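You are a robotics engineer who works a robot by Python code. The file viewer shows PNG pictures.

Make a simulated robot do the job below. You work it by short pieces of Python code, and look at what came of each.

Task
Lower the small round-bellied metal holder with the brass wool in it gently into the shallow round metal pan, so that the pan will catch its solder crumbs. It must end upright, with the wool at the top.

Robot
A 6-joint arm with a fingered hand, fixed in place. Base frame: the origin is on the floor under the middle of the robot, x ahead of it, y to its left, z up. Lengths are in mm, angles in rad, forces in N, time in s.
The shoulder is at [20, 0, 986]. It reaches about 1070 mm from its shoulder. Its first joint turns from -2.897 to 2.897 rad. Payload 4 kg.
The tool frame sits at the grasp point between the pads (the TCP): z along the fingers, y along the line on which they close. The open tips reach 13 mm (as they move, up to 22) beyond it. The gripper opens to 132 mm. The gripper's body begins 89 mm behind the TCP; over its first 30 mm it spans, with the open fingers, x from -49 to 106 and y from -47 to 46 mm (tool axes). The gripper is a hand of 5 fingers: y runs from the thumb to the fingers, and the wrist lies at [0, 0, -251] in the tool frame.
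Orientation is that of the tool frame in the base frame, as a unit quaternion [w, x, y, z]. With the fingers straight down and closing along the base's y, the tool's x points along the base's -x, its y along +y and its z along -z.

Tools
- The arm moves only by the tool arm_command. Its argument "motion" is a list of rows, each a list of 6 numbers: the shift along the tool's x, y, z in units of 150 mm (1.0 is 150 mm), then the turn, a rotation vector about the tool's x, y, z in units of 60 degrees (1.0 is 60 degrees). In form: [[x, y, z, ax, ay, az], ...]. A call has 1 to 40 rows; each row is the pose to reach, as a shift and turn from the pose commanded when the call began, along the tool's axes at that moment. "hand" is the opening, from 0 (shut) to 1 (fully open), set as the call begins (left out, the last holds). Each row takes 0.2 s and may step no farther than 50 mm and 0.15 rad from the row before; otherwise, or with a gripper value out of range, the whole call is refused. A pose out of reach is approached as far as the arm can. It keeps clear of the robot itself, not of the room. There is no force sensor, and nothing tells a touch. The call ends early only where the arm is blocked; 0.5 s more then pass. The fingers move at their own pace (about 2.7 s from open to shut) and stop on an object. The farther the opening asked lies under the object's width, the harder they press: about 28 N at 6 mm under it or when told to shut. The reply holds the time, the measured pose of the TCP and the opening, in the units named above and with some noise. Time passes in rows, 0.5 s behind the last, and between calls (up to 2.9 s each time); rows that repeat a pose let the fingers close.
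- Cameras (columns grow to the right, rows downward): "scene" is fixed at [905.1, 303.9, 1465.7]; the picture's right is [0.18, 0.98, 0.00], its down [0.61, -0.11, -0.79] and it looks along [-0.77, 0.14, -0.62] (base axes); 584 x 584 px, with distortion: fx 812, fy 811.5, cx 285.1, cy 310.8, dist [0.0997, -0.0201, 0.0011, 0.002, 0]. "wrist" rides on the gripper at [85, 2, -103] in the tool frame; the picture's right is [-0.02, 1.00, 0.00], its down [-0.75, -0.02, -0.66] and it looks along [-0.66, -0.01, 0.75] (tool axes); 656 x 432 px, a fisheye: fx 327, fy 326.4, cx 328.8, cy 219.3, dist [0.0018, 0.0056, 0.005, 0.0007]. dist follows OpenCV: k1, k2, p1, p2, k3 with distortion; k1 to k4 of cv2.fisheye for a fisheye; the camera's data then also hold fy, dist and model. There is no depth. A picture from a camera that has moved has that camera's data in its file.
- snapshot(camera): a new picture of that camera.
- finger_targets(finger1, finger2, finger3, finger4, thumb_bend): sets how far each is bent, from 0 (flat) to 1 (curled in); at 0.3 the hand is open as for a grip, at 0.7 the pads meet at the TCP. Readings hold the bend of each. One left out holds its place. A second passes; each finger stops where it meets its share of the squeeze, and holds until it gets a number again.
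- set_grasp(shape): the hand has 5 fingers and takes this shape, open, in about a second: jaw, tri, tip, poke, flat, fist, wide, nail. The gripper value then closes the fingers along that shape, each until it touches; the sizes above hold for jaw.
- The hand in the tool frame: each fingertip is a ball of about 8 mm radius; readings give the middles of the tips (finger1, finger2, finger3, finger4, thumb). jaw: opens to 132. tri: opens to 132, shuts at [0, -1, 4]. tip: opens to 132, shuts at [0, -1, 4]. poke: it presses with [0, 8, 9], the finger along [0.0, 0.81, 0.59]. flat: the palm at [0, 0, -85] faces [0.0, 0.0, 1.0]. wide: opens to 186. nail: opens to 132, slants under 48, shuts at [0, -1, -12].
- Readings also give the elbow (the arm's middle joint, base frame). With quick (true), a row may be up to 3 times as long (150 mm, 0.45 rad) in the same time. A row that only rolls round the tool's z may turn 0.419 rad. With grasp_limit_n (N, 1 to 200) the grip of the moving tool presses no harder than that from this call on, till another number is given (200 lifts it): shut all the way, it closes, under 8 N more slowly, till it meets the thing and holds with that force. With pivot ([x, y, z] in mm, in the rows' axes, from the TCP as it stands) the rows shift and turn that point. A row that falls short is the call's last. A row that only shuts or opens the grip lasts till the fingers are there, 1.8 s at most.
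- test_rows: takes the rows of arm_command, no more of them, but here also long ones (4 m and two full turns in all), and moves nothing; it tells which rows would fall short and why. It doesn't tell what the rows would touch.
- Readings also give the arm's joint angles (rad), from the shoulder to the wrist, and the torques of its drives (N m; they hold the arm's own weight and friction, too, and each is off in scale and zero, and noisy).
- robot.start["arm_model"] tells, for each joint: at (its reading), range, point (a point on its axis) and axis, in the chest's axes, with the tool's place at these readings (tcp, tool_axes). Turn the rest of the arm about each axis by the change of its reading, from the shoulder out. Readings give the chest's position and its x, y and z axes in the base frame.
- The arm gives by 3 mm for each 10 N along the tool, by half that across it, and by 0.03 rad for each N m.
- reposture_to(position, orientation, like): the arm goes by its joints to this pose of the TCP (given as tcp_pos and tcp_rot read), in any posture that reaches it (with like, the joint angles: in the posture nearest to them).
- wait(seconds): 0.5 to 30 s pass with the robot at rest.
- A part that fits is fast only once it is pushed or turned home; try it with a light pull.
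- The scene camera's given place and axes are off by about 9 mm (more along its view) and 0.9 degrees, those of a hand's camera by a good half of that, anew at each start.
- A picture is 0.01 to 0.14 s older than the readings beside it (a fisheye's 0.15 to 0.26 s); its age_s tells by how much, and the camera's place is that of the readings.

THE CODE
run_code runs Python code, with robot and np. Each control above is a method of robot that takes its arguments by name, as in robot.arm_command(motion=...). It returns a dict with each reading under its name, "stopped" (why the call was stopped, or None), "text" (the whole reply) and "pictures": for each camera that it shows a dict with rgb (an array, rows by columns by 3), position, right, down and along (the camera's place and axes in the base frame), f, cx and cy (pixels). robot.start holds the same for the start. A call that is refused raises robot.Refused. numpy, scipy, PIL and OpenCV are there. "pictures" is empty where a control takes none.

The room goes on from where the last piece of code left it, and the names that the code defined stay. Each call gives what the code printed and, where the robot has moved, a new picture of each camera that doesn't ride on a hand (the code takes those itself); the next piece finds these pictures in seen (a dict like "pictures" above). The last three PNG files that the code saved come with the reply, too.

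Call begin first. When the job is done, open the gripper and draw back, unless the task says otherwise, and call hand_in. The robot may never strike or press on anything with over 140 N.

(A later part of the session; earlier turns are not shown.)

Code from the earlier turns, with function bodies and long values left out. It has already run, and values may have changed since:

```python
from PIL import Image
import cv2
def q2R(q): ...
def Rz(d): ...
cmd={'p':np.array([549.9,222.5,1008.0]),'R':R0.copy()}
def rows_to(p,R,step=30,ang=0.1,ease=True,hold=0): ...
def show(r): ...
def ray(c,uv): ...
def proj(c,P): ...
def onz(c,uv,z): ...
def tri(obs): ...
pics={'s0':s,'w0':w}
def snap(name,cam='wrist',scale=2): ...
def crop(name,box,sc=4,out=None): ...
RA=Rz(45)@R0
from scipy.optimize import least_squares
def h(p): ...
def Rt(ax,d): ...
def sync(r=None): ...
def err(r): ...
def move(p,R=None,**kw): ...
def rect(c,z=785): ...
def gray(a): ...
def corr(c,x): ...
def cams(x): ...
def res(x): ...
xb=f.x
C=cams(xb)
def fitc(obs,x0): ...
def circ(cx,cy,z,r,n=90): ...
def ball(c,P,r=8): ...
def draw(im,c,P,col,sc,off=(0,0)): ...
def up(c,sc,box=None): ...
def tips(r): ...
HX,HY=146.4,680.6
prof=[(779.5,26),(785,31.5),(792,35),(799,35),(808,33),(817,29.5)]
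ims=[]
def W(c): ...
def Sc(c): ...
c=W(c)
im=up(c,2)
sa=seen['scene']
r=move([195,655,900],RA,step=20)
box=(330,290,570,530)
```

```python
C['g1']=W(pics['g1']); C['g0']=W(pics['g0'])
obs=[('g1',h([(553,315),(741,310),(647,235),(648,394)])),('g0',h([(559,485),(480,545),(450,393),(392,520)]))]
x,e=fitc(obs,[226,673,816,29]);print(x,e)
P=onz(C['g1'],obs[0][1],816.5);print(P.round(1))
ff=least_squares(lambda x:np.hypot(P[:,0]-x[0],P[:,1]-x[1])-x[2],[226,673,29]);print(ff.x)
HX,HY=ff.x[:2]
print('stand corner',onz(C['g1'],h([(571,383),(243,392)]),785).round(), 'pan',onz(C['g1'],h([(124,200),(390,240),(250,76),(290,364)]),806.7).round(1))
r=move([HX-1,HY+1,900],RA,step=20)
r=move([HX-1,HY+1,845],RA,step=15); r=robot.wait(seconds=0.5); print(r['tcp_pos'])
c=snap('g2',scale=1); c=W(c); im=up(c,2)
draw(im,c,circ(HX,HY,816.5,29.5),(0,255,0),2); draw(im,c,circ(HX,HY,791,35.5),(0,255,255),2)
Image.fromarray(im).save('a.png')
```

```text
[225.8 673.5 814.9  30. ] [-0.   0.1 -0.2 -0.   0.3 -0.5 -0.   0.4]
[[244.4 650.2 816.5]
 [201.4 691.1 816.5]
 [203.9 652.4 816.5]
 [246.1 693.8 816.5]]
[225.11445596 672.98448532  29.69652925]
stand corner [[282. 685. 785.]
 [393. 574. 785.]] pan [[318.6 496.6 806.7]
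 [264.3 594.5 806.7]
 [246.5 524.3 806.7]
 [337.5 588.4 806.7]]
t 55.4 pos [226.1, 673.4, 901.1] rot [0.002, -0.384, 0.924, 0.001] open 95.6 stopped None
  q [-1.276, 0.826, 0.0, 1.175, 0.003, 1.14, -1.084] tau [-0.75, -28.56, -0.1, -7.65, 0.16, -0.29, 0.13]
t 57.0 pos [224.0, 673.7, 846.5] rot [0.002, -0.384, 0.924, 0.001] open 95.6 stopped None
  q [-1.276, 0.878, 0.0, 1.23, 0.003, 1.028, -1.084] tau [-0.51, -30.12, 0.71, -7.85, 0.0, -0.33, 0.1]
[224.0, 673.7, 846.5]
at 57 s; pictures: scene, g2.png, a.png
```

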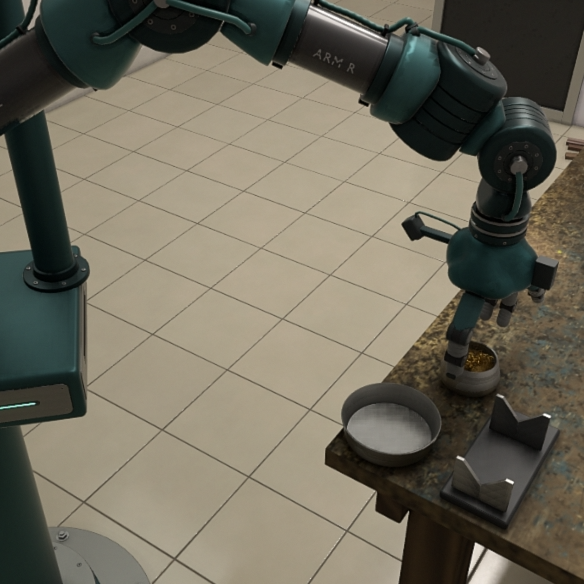

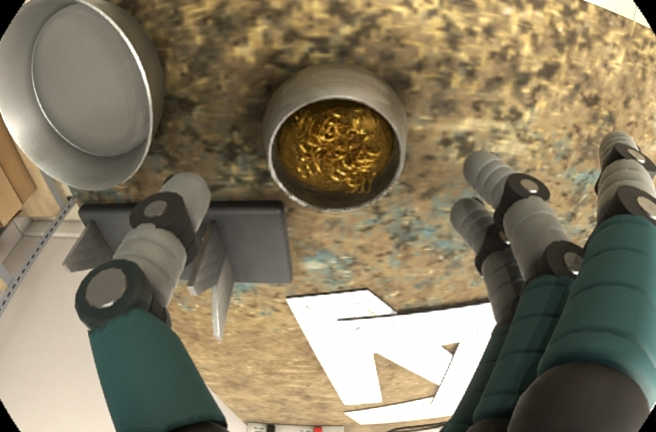

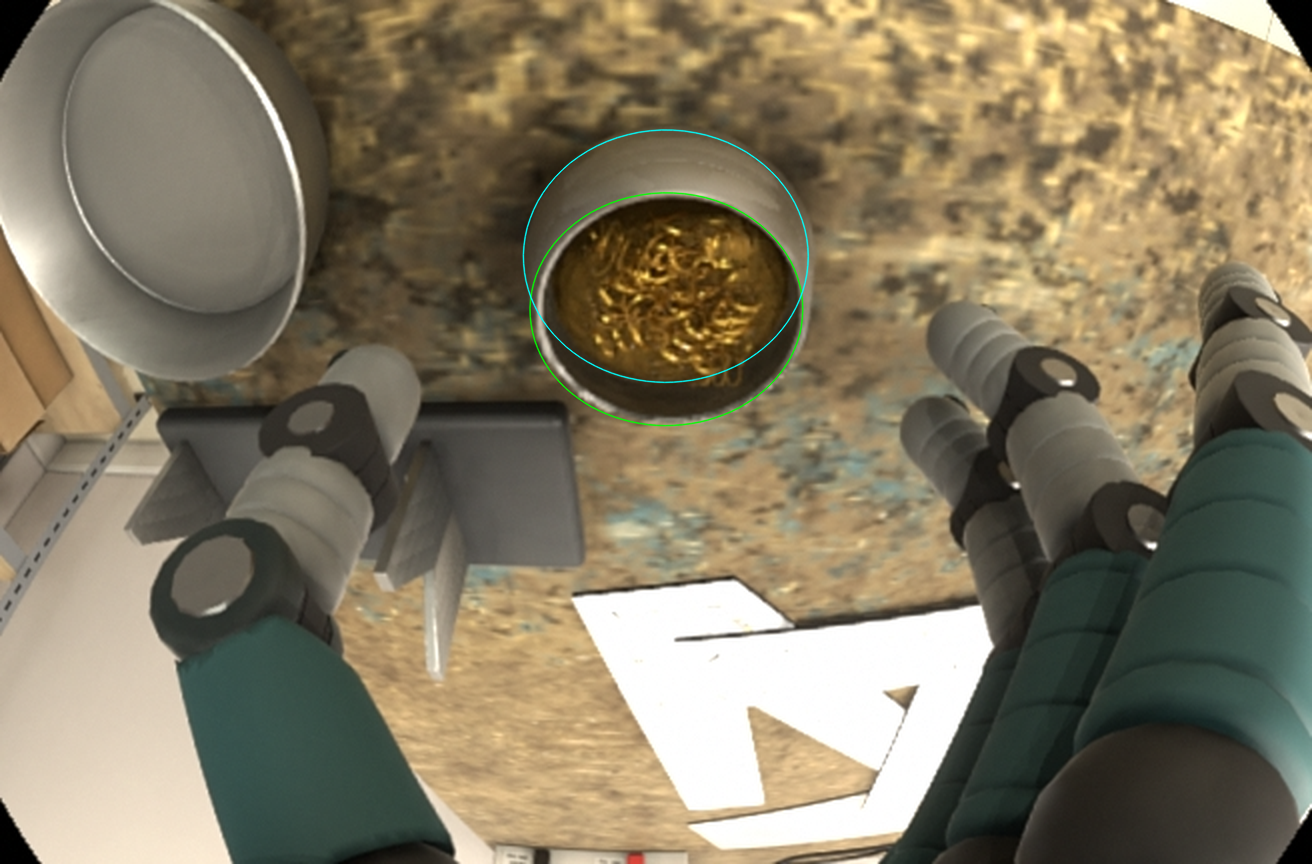

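```python
r=move([HX-0.5,HY+0.8,808.5],RA,step=8); r=robot.wait(seconds=0.5); print(r['tcp_pos'],tips(r).round(1))
c=snap('g3',scale=1); c=W(c); im=up(c,2)
draw(im,c,circ(HX,HY,815.5,29.5),(0,255,0),2); draw(im,c,circ(HX,HY,791,35.5),(0,255,255),2)
Image.fromarray(im).save('a.png')
```

```text
t 59.1 pos [226.6, 673.9, 808.8] rot [0.002, -0.384, 0.924, 0.001] open 95.6 stopped None
  q [-1.276, 0.918, 0.0, 1.255, 0.003, 0.963, -1.084] tau [-0.85, -29.2, 0.6, -7.34, 0.0, -0.38, 0.08]
[226.6, 673.8, 808.9] [[129.4 720.8 820.7]
 [178.2 705.3 804.1]
 [195.5 722.6 804.5]
 [179.3 771.2 821.3]
 [268.1 631.9 806.3]]
at 60 s; pictures: scene, g3.png, a.png
```

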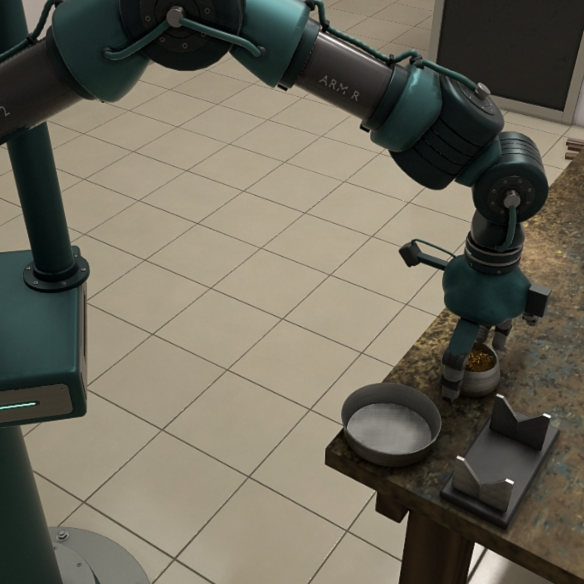

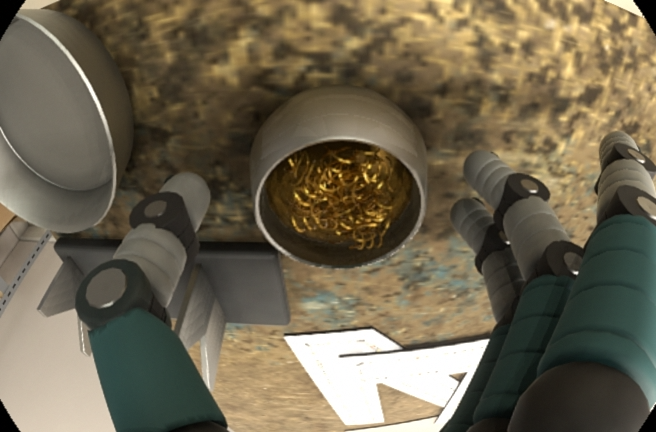

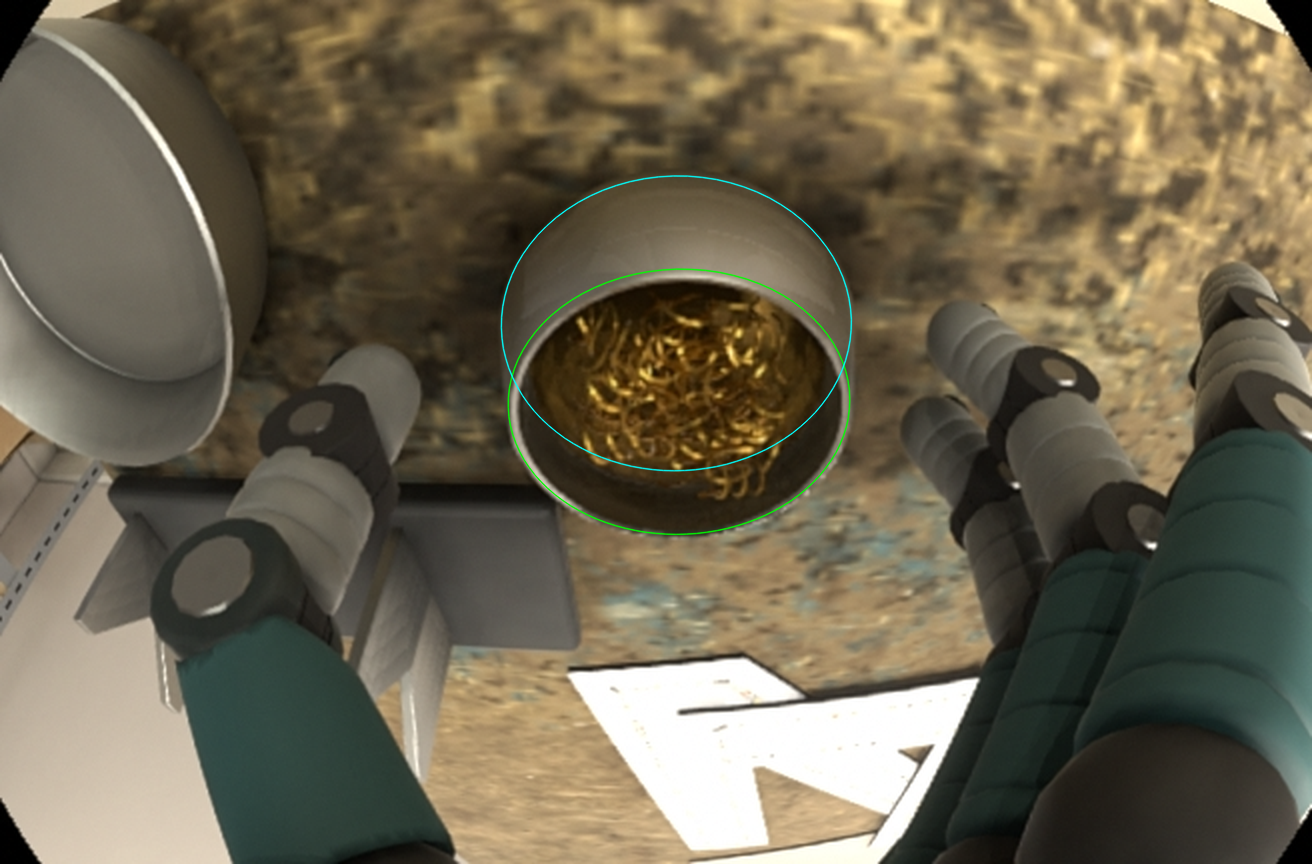

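```python
r=move(cmd['p']+[-1.2,-0.7,1.0],RA,hold=1)
r=move(cmd['p'],RA,hand=0.0,grasp_limit_n=10,hold=8)
r=robot.wait(seconds=0.7); show(r); print(r['fingertips'],r['bend']); rg=r
c=snap('g4',scale=1); c=W(c); im=up(c,2)
draw(im,c,circ(HX,HY,815.5,29.5),(0,255,0),2); draw(im,c,circ(HX,HY,791,35.5),(0,255,255),2)
Image.fromarray(im).save('a.png')
```

```text
t 60.1 pos [225.5, 673.1, 809.5] rot [0.002, -0.384, 0.924, 0.001] open 95.6 stopped None
  q [-1.276, 0.918, 0.0, 1.255, 0.003, 0.965, -1.084] tau [-1.37, -29.41, 0.06, -8.04, -0.01, -0.24, 0.25]
t 64.1 pos [225.5, 673.2, 809.5] rot [0.002, -0.384, 0.924, 0.002] open 56.0 stopped None
  q [-1.274, 0.918, 0.0, 1.255, 0.003, 0.963, -1.084] tau [-0.64, -28.53, -0.04, -8.59, 0.12, -0.15, 0.1]
t 64.8 pos [225.5, 673.2, 809.5] rot [0.002, -0.384, 0.924, 0.002] open 56.0 stopped None
  q [-1.274, 0.918, 0.0, 1.255, 0.003, 0.965, -1.084] tau [-1.16, -29.1, 0.49, -8.19, 0.04, -0.26, 0.18]
[[35.3, 77.4, 3.6], [11.8, 31.8, 4.6], [-12.6, 32.6, 4.5], [-35.2, 77.4, 4.6], [-0.4, -42.9, 2.8]] [0.27, 0.55, 0.56, 0.27, 0.5]
at 65 s; pictures: scene, g4.png, a.png
```

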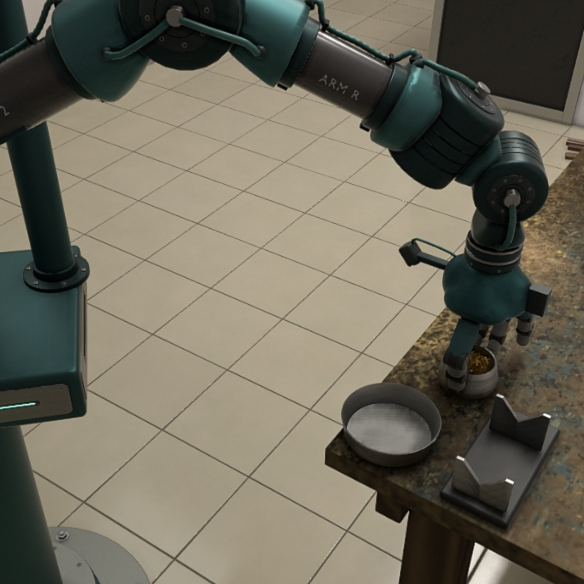

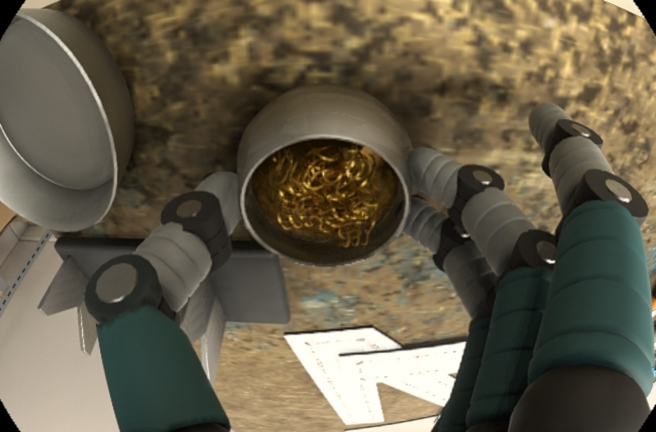

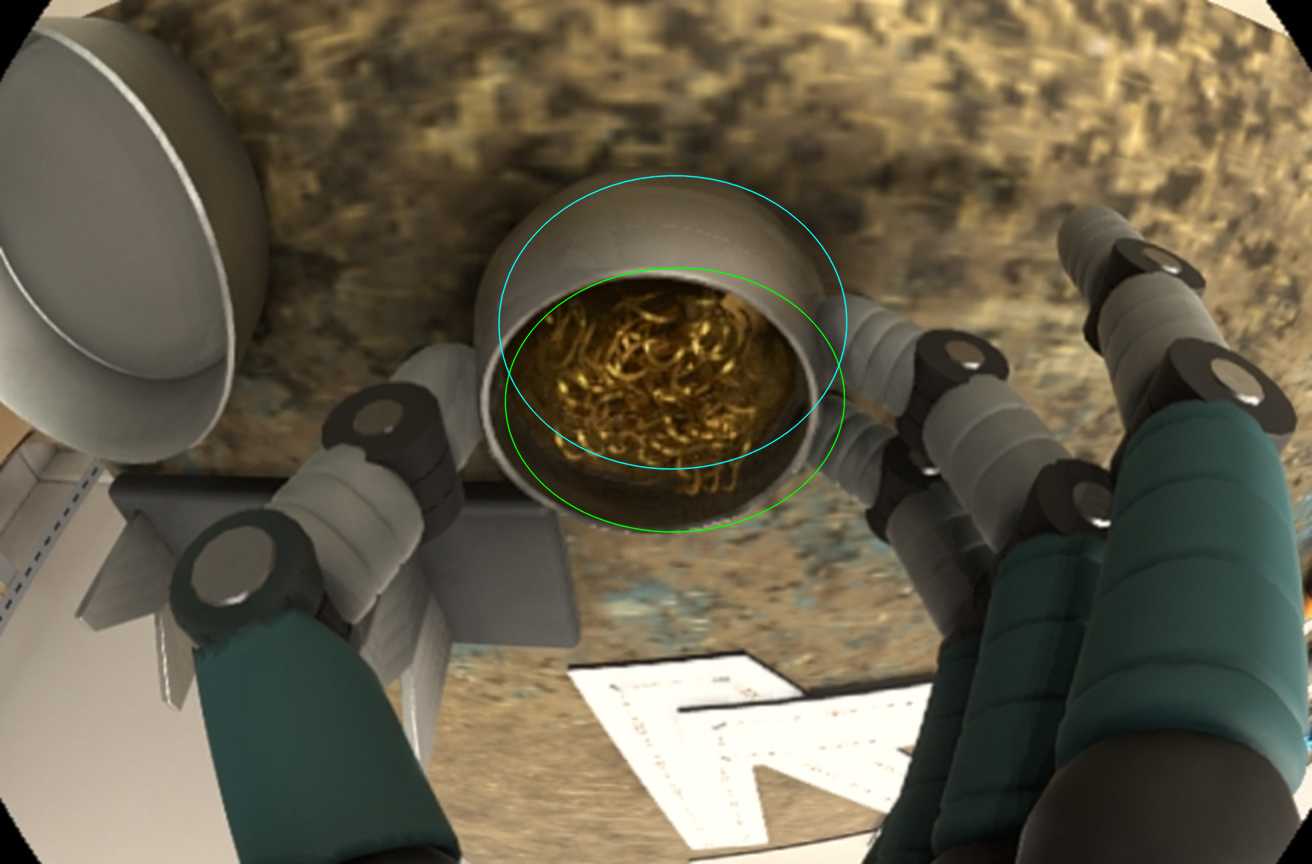

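```python
pg=cmd['p'].copy()
r=move(pg+[0,0,8],RA,step=3); r=robot.wait(seconds=1.0); show(r); print(r['fingertips'])
snap('g5',scale=1)
box=(200,60,480,290)
Image.fromarray(np.hstack([up(pics[n],3,box) for n in ('g4','g5')])).save('a.png')
```

```text
t 66.1 pos [224.3, 672.8, 818.3] rot [0.002, -0.384, 0.924, 0.001] open 56.0 stopped None
  q [-1.276, 0.906, 0.0, 1.253, 0.003, 0.977, -1.084] tau [-0.73, -29.9, -0.09, -8.59, -0.03, -0.3, 0.1]
t 67.1 pos [224.4, 672.9, 818.3] rot [0.002, -0.384, 0.924, 0.001] open 56.0 stopped None
  q [-1.276, 0.906, 0.0, 1.253, 0.003, 0.977, -1.084] tau [-0.63, -31.18, 0.09, -8.71, 0.05, -0.29, 0.14]
[[35.3, 77.4, 3.6], [11.8, 31.8, 4.6], [-12.6, 32.6, 4.5], [-35.2, 77.4, 4.6], [-0.4, -42.9, 2.8]]
at 67 s; pictures: scene, g5.png, a.png
```

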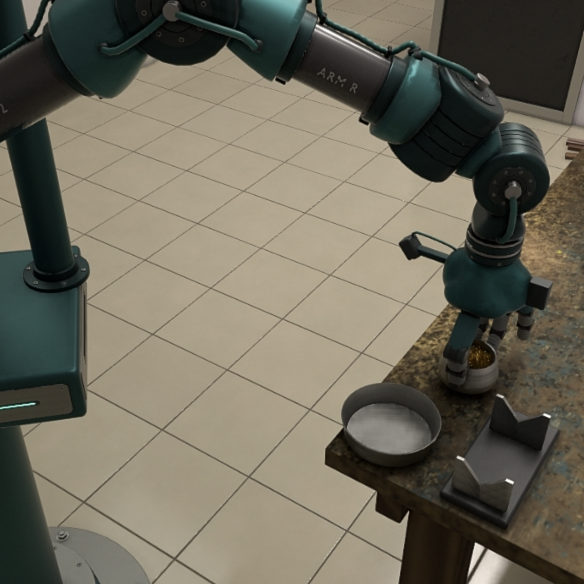

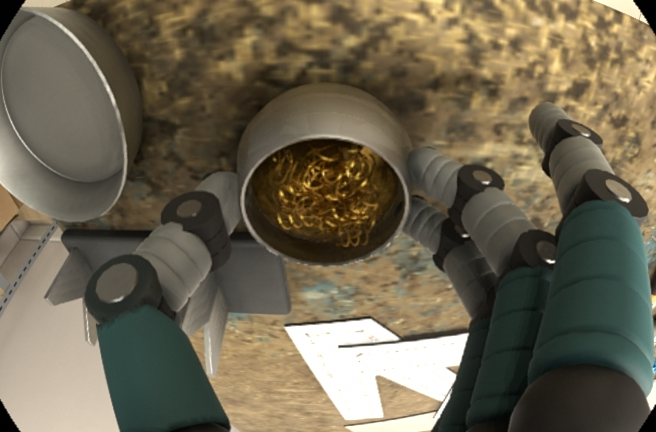

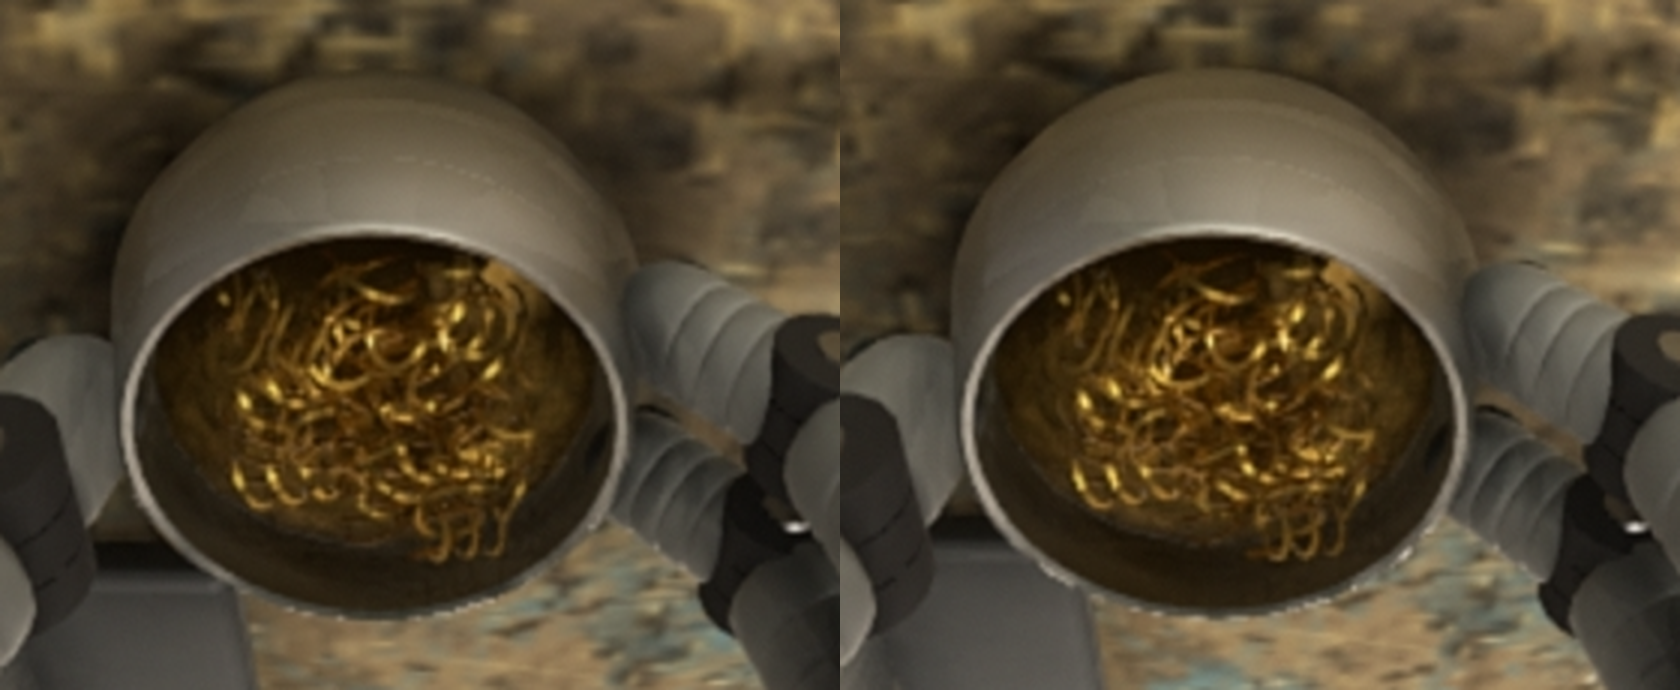

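```python
c=W(pics['g4']); P=onz(c,h([(481,400),(819,405),(650,268),(650,532)]),815.5)
ff=least_squares(lambda x:np.hypot(P[:,0]-x[0],P[:,1]-x[1])-x[2],[226,673,29]);print(ff.x)
off=ff.x[:2]-np.array(rg['tcp_pos'][:2]); print('holder - tcp',off)
PX,PY=296.8,549.3
r=move(pg+[0,0,55],RA,step=10)
tgt=np.array([PX-off[0]-1,PY-off[1]+1,pg[2]+55])
r=move(tgt,RA,step=14); r=robot.wait(seconds=0.7); show(r)
c=snap('p0',scale=1); c=W(c); im=up(c,2)
draw(im,c,circ(PX,PY,806.7,56.1),(0,255,0),2); draw(im,c,circ(PX,PY,782,48),(0,255,255),2)
draw(im,c,circ(r['tcp_pos'][0]+off[0],r['tcp_pos'][1]+off[1],r['tcp_pos'][2]+6,29.5),(255,0,255),2)
Image.fromarray(im).save('a.png')
```

```text
[228.30177733 669.98320841  29.47777543]
holder - tcp [ 2.80177733 -3.21679159]
t 69.0 pos [225.3, 672.9, 865.4] rot [0.002, -0.384, 0.924, 0.001] open 56.0 stopped None
  q [-1.276, 0.857, 0.0, 1.216, 0.003, 1.065, -1.084] tau [0.11, -30.28, 0.18, -8.64, 0.15, -0.44, 0.17]
t 72.2 pos [293.2, 553.7, 867.7] rot [0.002, -0.384, 0.924, 0.002] open 56.0 stopped None
  q [-1.112, 0.675, 0.0, 1.59, 0.002, 0.871, -1.244] tau [-0.92, -25.64, -0.02, -8.64, 0.1, -0.3, 0.11]
t 72.9 pos [293.3, 553.9, 867.7] rot [0.002, -0.384, 0.924, 0.001] open 56.0 stopped None
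  q [-1.114, 0.675, 0.0, 1.588, 0.002, 0.871, -1.244] tau [-0.55, -25.13, -0.23, -8.03, 0.08, -0.29, 0.13]
at 73 s; pictures: scene, p0.png, a.png
```

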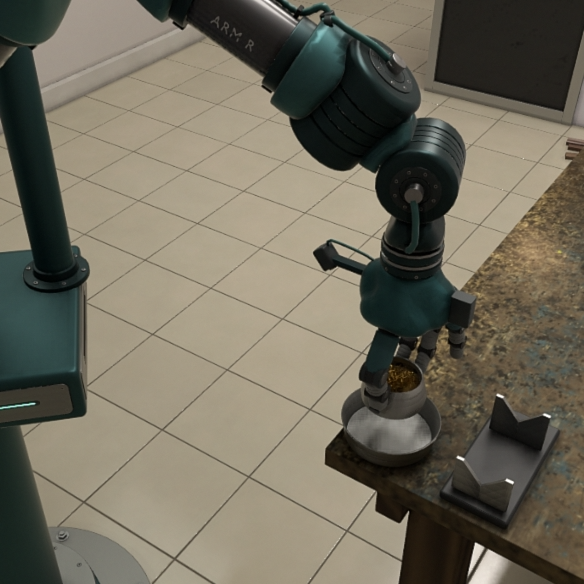

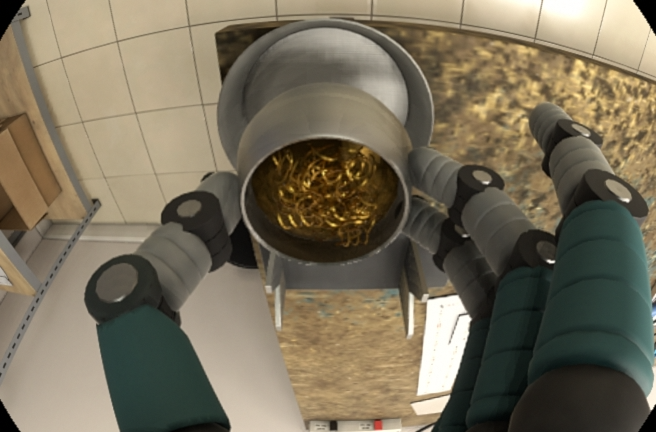

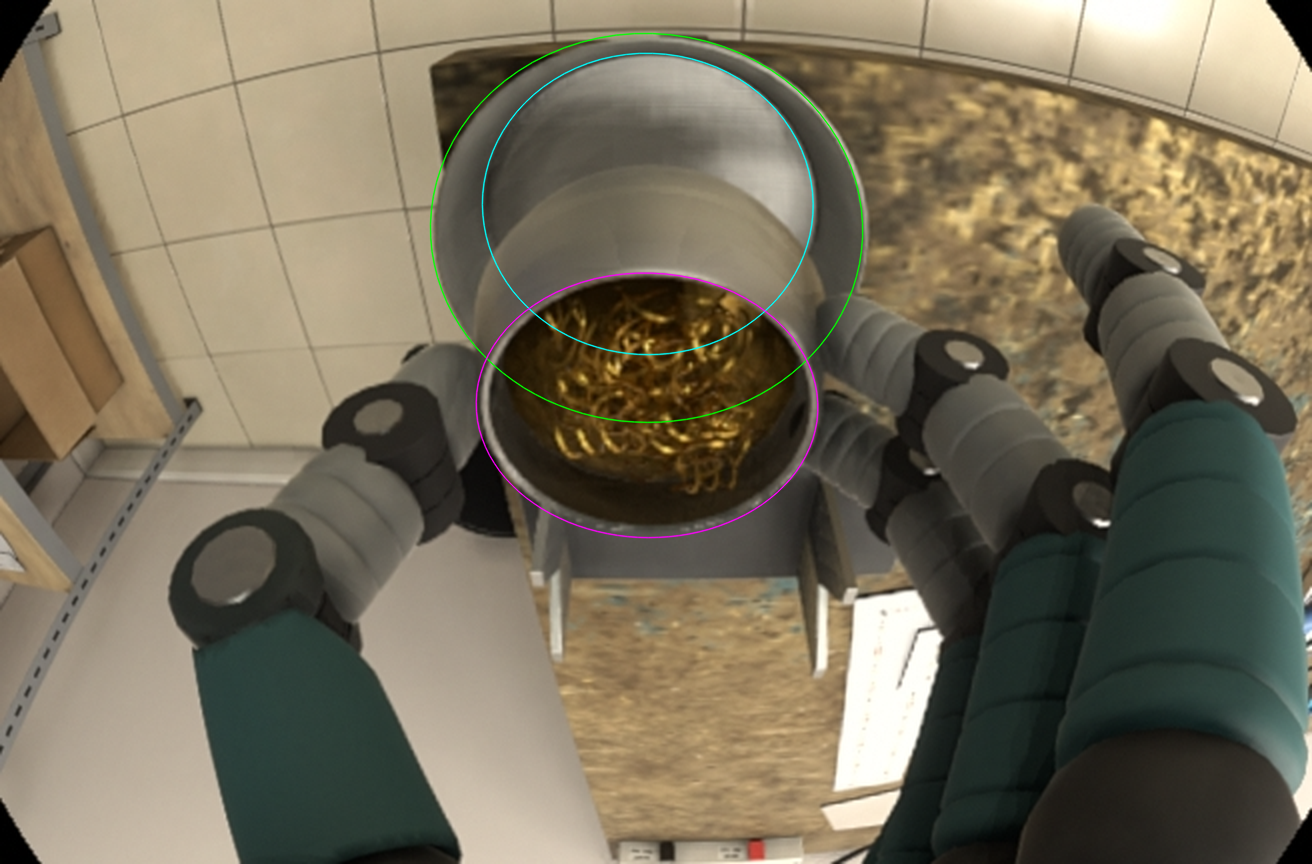

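```python
r=move([tgt[0],tgt[1],816],RA,step=8); r=robot.wait(seconds=0.5); show(r)
def look(n,r):
    c=snap(n,scale=1); c=W(c); im=up(c,2)
    draw(im,c,circ(PX,PY,806.7,56.1),(0,255,0),2); draw(im,c,circ(PX,PY,782,48),(0,255,255),2)
    Image.fromarray(im).save('a.png')
    snap(n+'s','scene',1); crop(n+'s',(320,340,480,490),6,'b.png')
look('p1',r)
```

```text
t 75.3 pos [293.7, 551.9, 816.9] rot [0.002, -0.384, 0.924, 0.001] open 56.0 stopped None
  q [-1.112, 0.74, 0.0, 1.623, 0.002, 0.775, -1.244] tau [0.23, -25.9, 0.06, -6.89, 0.07, -0.32, 0.08]
t 75.8 pos [293.8, 552.0, 817.1] rot [0.002, -0.384, 0.924, 0.001] open 56.0 stopped None
  q [-1.112, 0.74, 0.0, 1.623, 0.002, 0.775, -1.244] tau [-0.77, -26.49, 0.32, -7.37, 0.04, -0.19, 0.12]
at 76 s; pictures: scene, a.png, p1s.png, b.png
```

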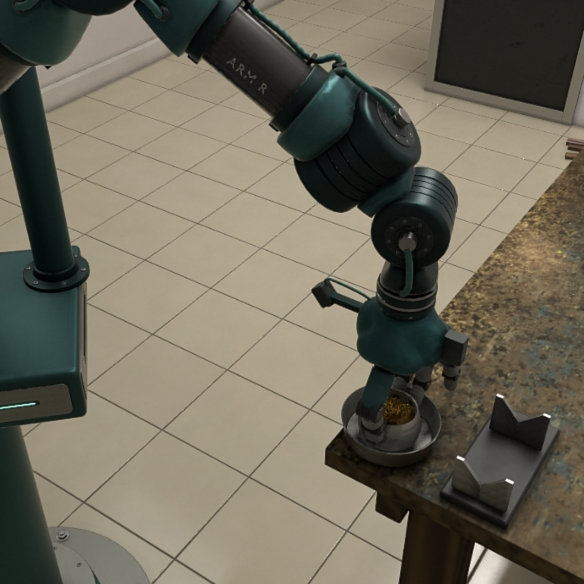

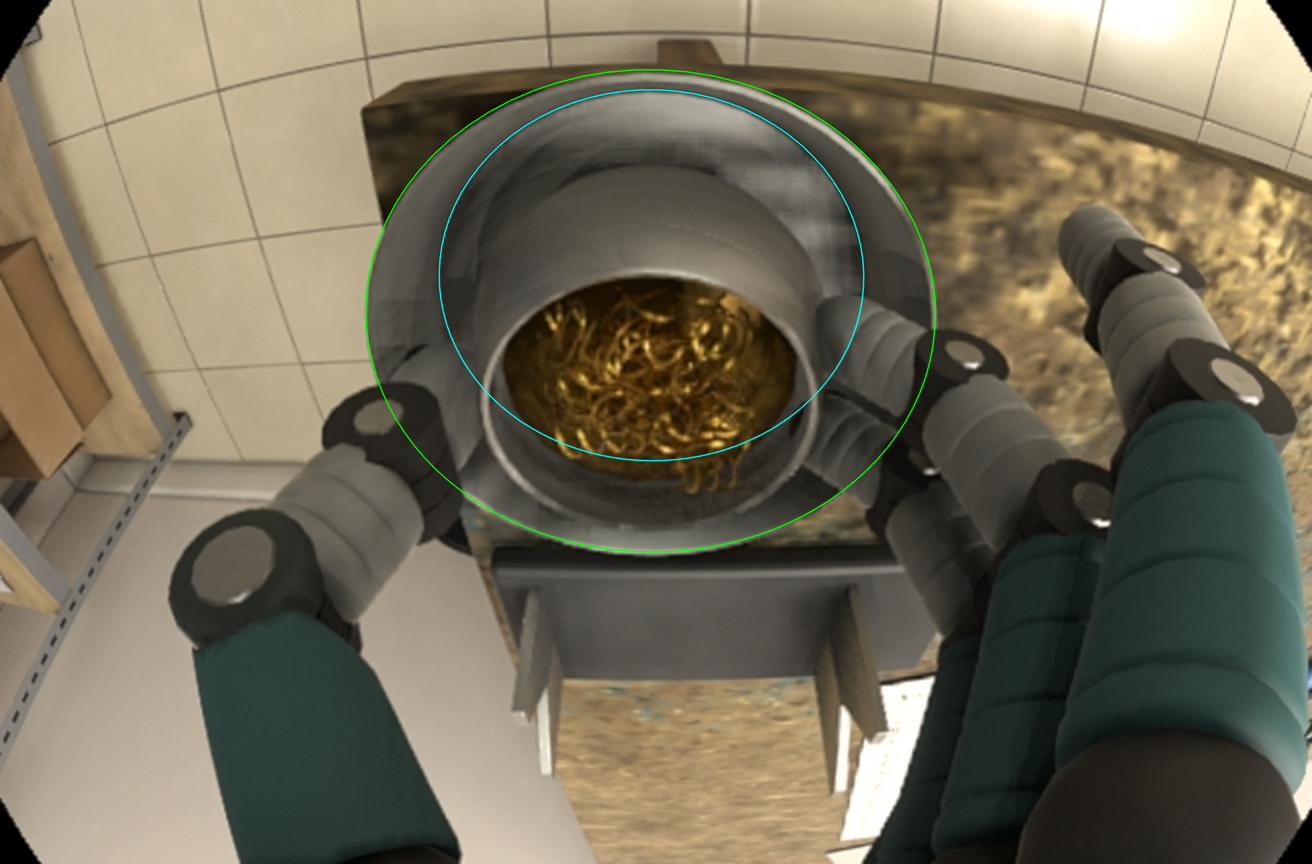

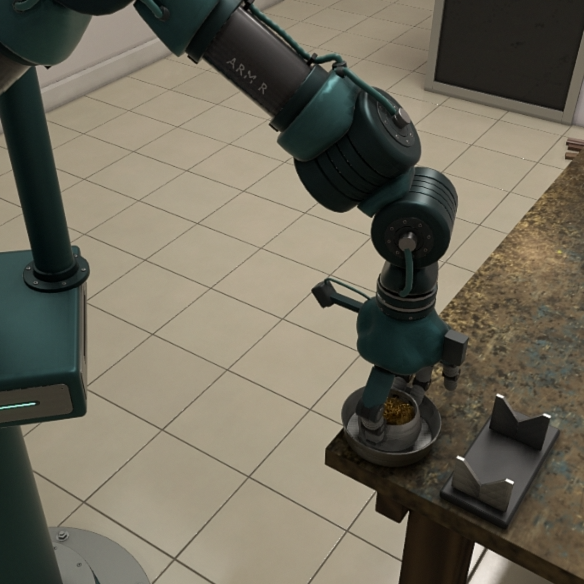

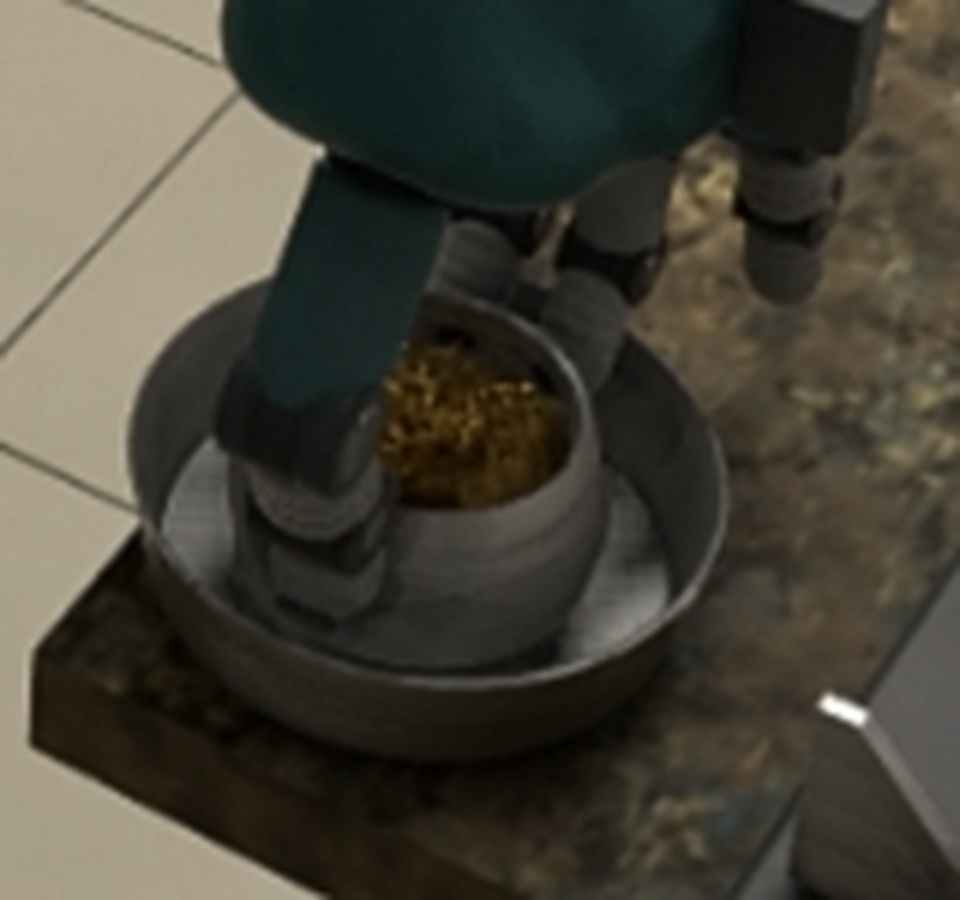

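```python
def shift(a,b,box=(285,150,370,235)):
    x0,y0,x1,y1=box;S=10
    T=gray(a['rgb'])[y0:y1,x0:x1];g=gray(b['rgb'])[y0-S:y1+S,x0-S:x1+S]
    m=cv2.matchTemplate(g,T,cv2.TM_CCOEFF_NORMED); _,mx,_,(i,j)=cv2.minMaxLoc(m)
    di=0.5*(m[j,i-1]-m[j,i+1])/(m[j,i-1]-2*m[j,i]+m[j,i+1]); dj=0.5*(m[j-1,i]-m[j+1,i])/(m[j-1,i]-2*m[j,i]+m[j+1,i])
    return np.round([i-S+di,j-S+dj,mx],2)
for n in ('g5','p0','p1'): print(n,shift(pics['g4'],pics[n]))
for z in (814.5,813,811.5,810):
    r=move([tgt[0],tgt[1],z],RA,step=1,hold=2)
    c=robot.snapshot(camera='wrist')['pictures']['wrist']
    print('   z',z,'shift',shift(pics['p1'],c))
look('p2',r)
```

```text
g5 [ 0.01 -0.13  0.96]
p0 [ 0.07 -0.46  0.83]
p1 [-0.01 -0.53  0.84]
t 76.9 pos [293.7, 553.6, 815.8] rot [0.002, -0.384, 0.924, 0.001] open 56.0 stopped None
  q [-1.112, 0.742, 0.0, 1.623, 0.002, 0.771, -1.244] tau [-0.45, -26.61, 0.06, -7.77, 0.06, -0.32, 0.2]
   z 814.5 shift [-0.01 -0.01  0.98]
t 78.0 pos [293.7, 553.1, 813.7] rot [0.002, -0.384, 0.924, 0.001] open 56.0 stopped None
  q [-1.11, 0.744, 0.0, 1.623, 0.002, 0.77, -1.246] tau [-1.17, -26.08, -0.35, -7.39, 0.07, -0.27, 0.07]
   z 813 shift [-0.01 -0.01  1.  ]
t 79.1 pos [293.0, 553.9, 813.8] rot [0.002, -0.384, 0.924, 0.001] open 56.0 stopped None
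  q [-1.112, 0.744, 0.0, 1.625, 0.002, 0.768, -1.246] tau [-1.21, -25.53, 0.6, -6.7, -0.13, -0.19, 0.18]
   z 811.5 shift [-0.22  0.09  0.91]
t 80.2 pos [293.1, 554.0, 813.4] rot [0.003, -0.383, 0.924, 0.002] open 56.1 stopped None
  q [-1.112, 0.745, 0.0, 1.623, 0.003, 0.768, -1.246] tau [-0.64, -22.78, -0.68, -5.53, -0.02, -0.29, 0.16]
   z 810 shift [-0.31  0.74  0.87]
at 80 s; pictures: scene, a.png, p2s.png, b.png
```

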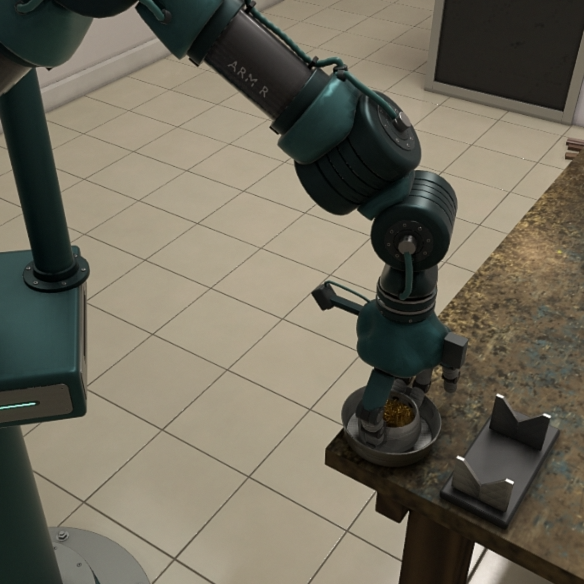

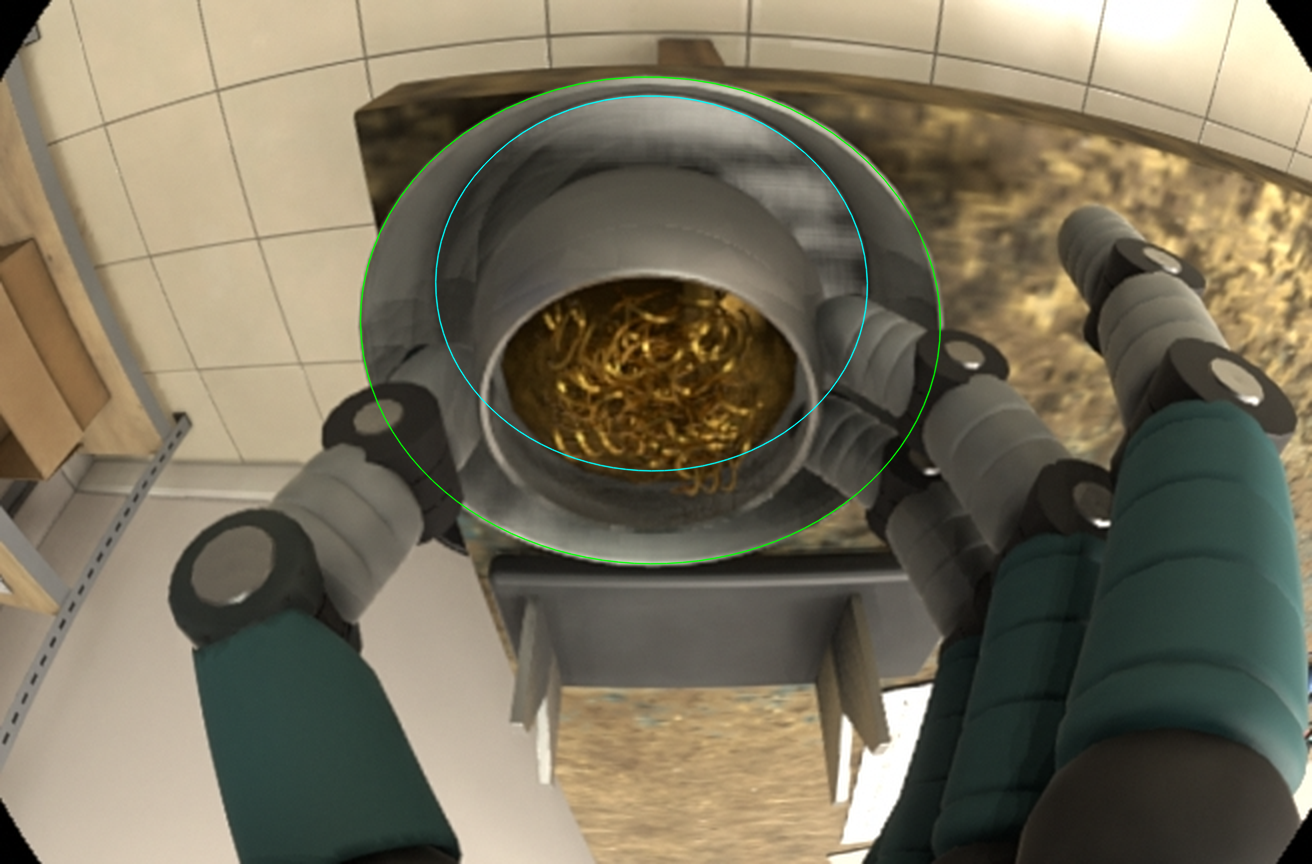

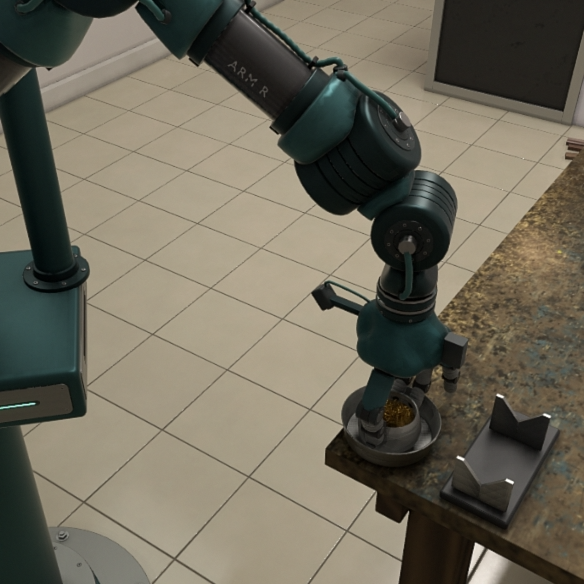

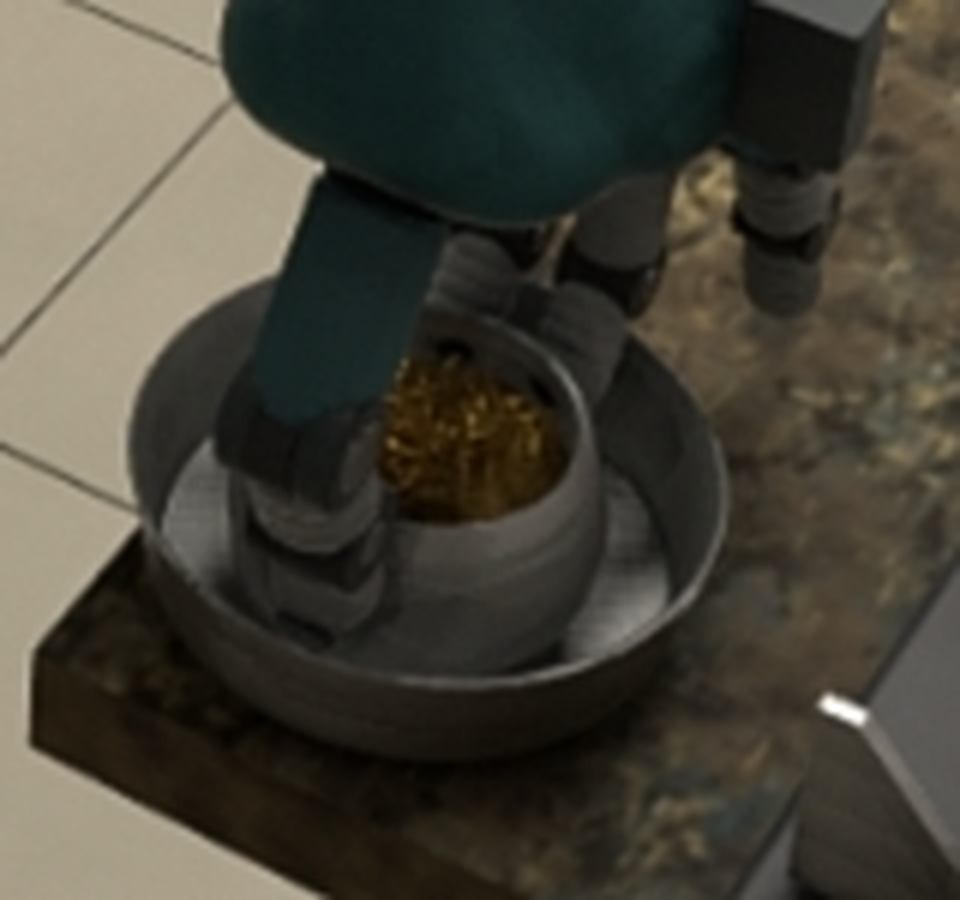

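```python
r=move([tgt[0],tgt[1],812],RA,step=1,hold=1)
r=robot.finger_targets(finger2=0.525,finger3=0.53,thumb_bend=0.48); show(r); print(r['fingertips'],r['bend'])
r=robot.wait(seconds=0.5); print(r['fingertips'],r['bend'])
look('p3',r); print(shift(pics['p2'],pics['p3']))
```

```text
t 81.1 pos [293.1, 554.0, 813.7] rot [0.002, -0.383, 0.924, 0.0] open 56.1 stopped None
  q [-1.112, 0.745, 0.0, 1.623, 0.002, 0.768, -1.246] tau [-0.68, -24.39, -0.01, -6.55, -0.19, -0.4, 0.1]
t 82.3 pos [293.3, 553.7, 813.7] rot [0.002, -0.383, 0.924, 0.001] open 113.1 stopped None
  q [-1.112, 0.744, 0.0, 1.623, 0.0, 0.768, -1.246] tau [-0.67, -24.23, 0.0, -6.7, -0.11, -0.39, 0.1]
[[35.3, 77.4, 3.6], [12.2, 36.9, 4.3], [-12.3, 33.9, 5.3], [-35.2, 77.4, 4.6], [0.5, -46.2, 2.6]] [0.27, 0.53, 0.54, 0.27, 0.48]
[[35.3, 77.4, 3.6], [12.1, 35.6, 5.2], [-12.3, 35.5, 4.5], [-35.2, 77.4, 4.6], [0.1, -46.3, 2.4]] [0.27, 0.53, 0.54, 0.27, 0.5]
[ 0.34 -0.08  0.89]
at 83 s; pictures: scene, a.png, p3s.png, b.png
```

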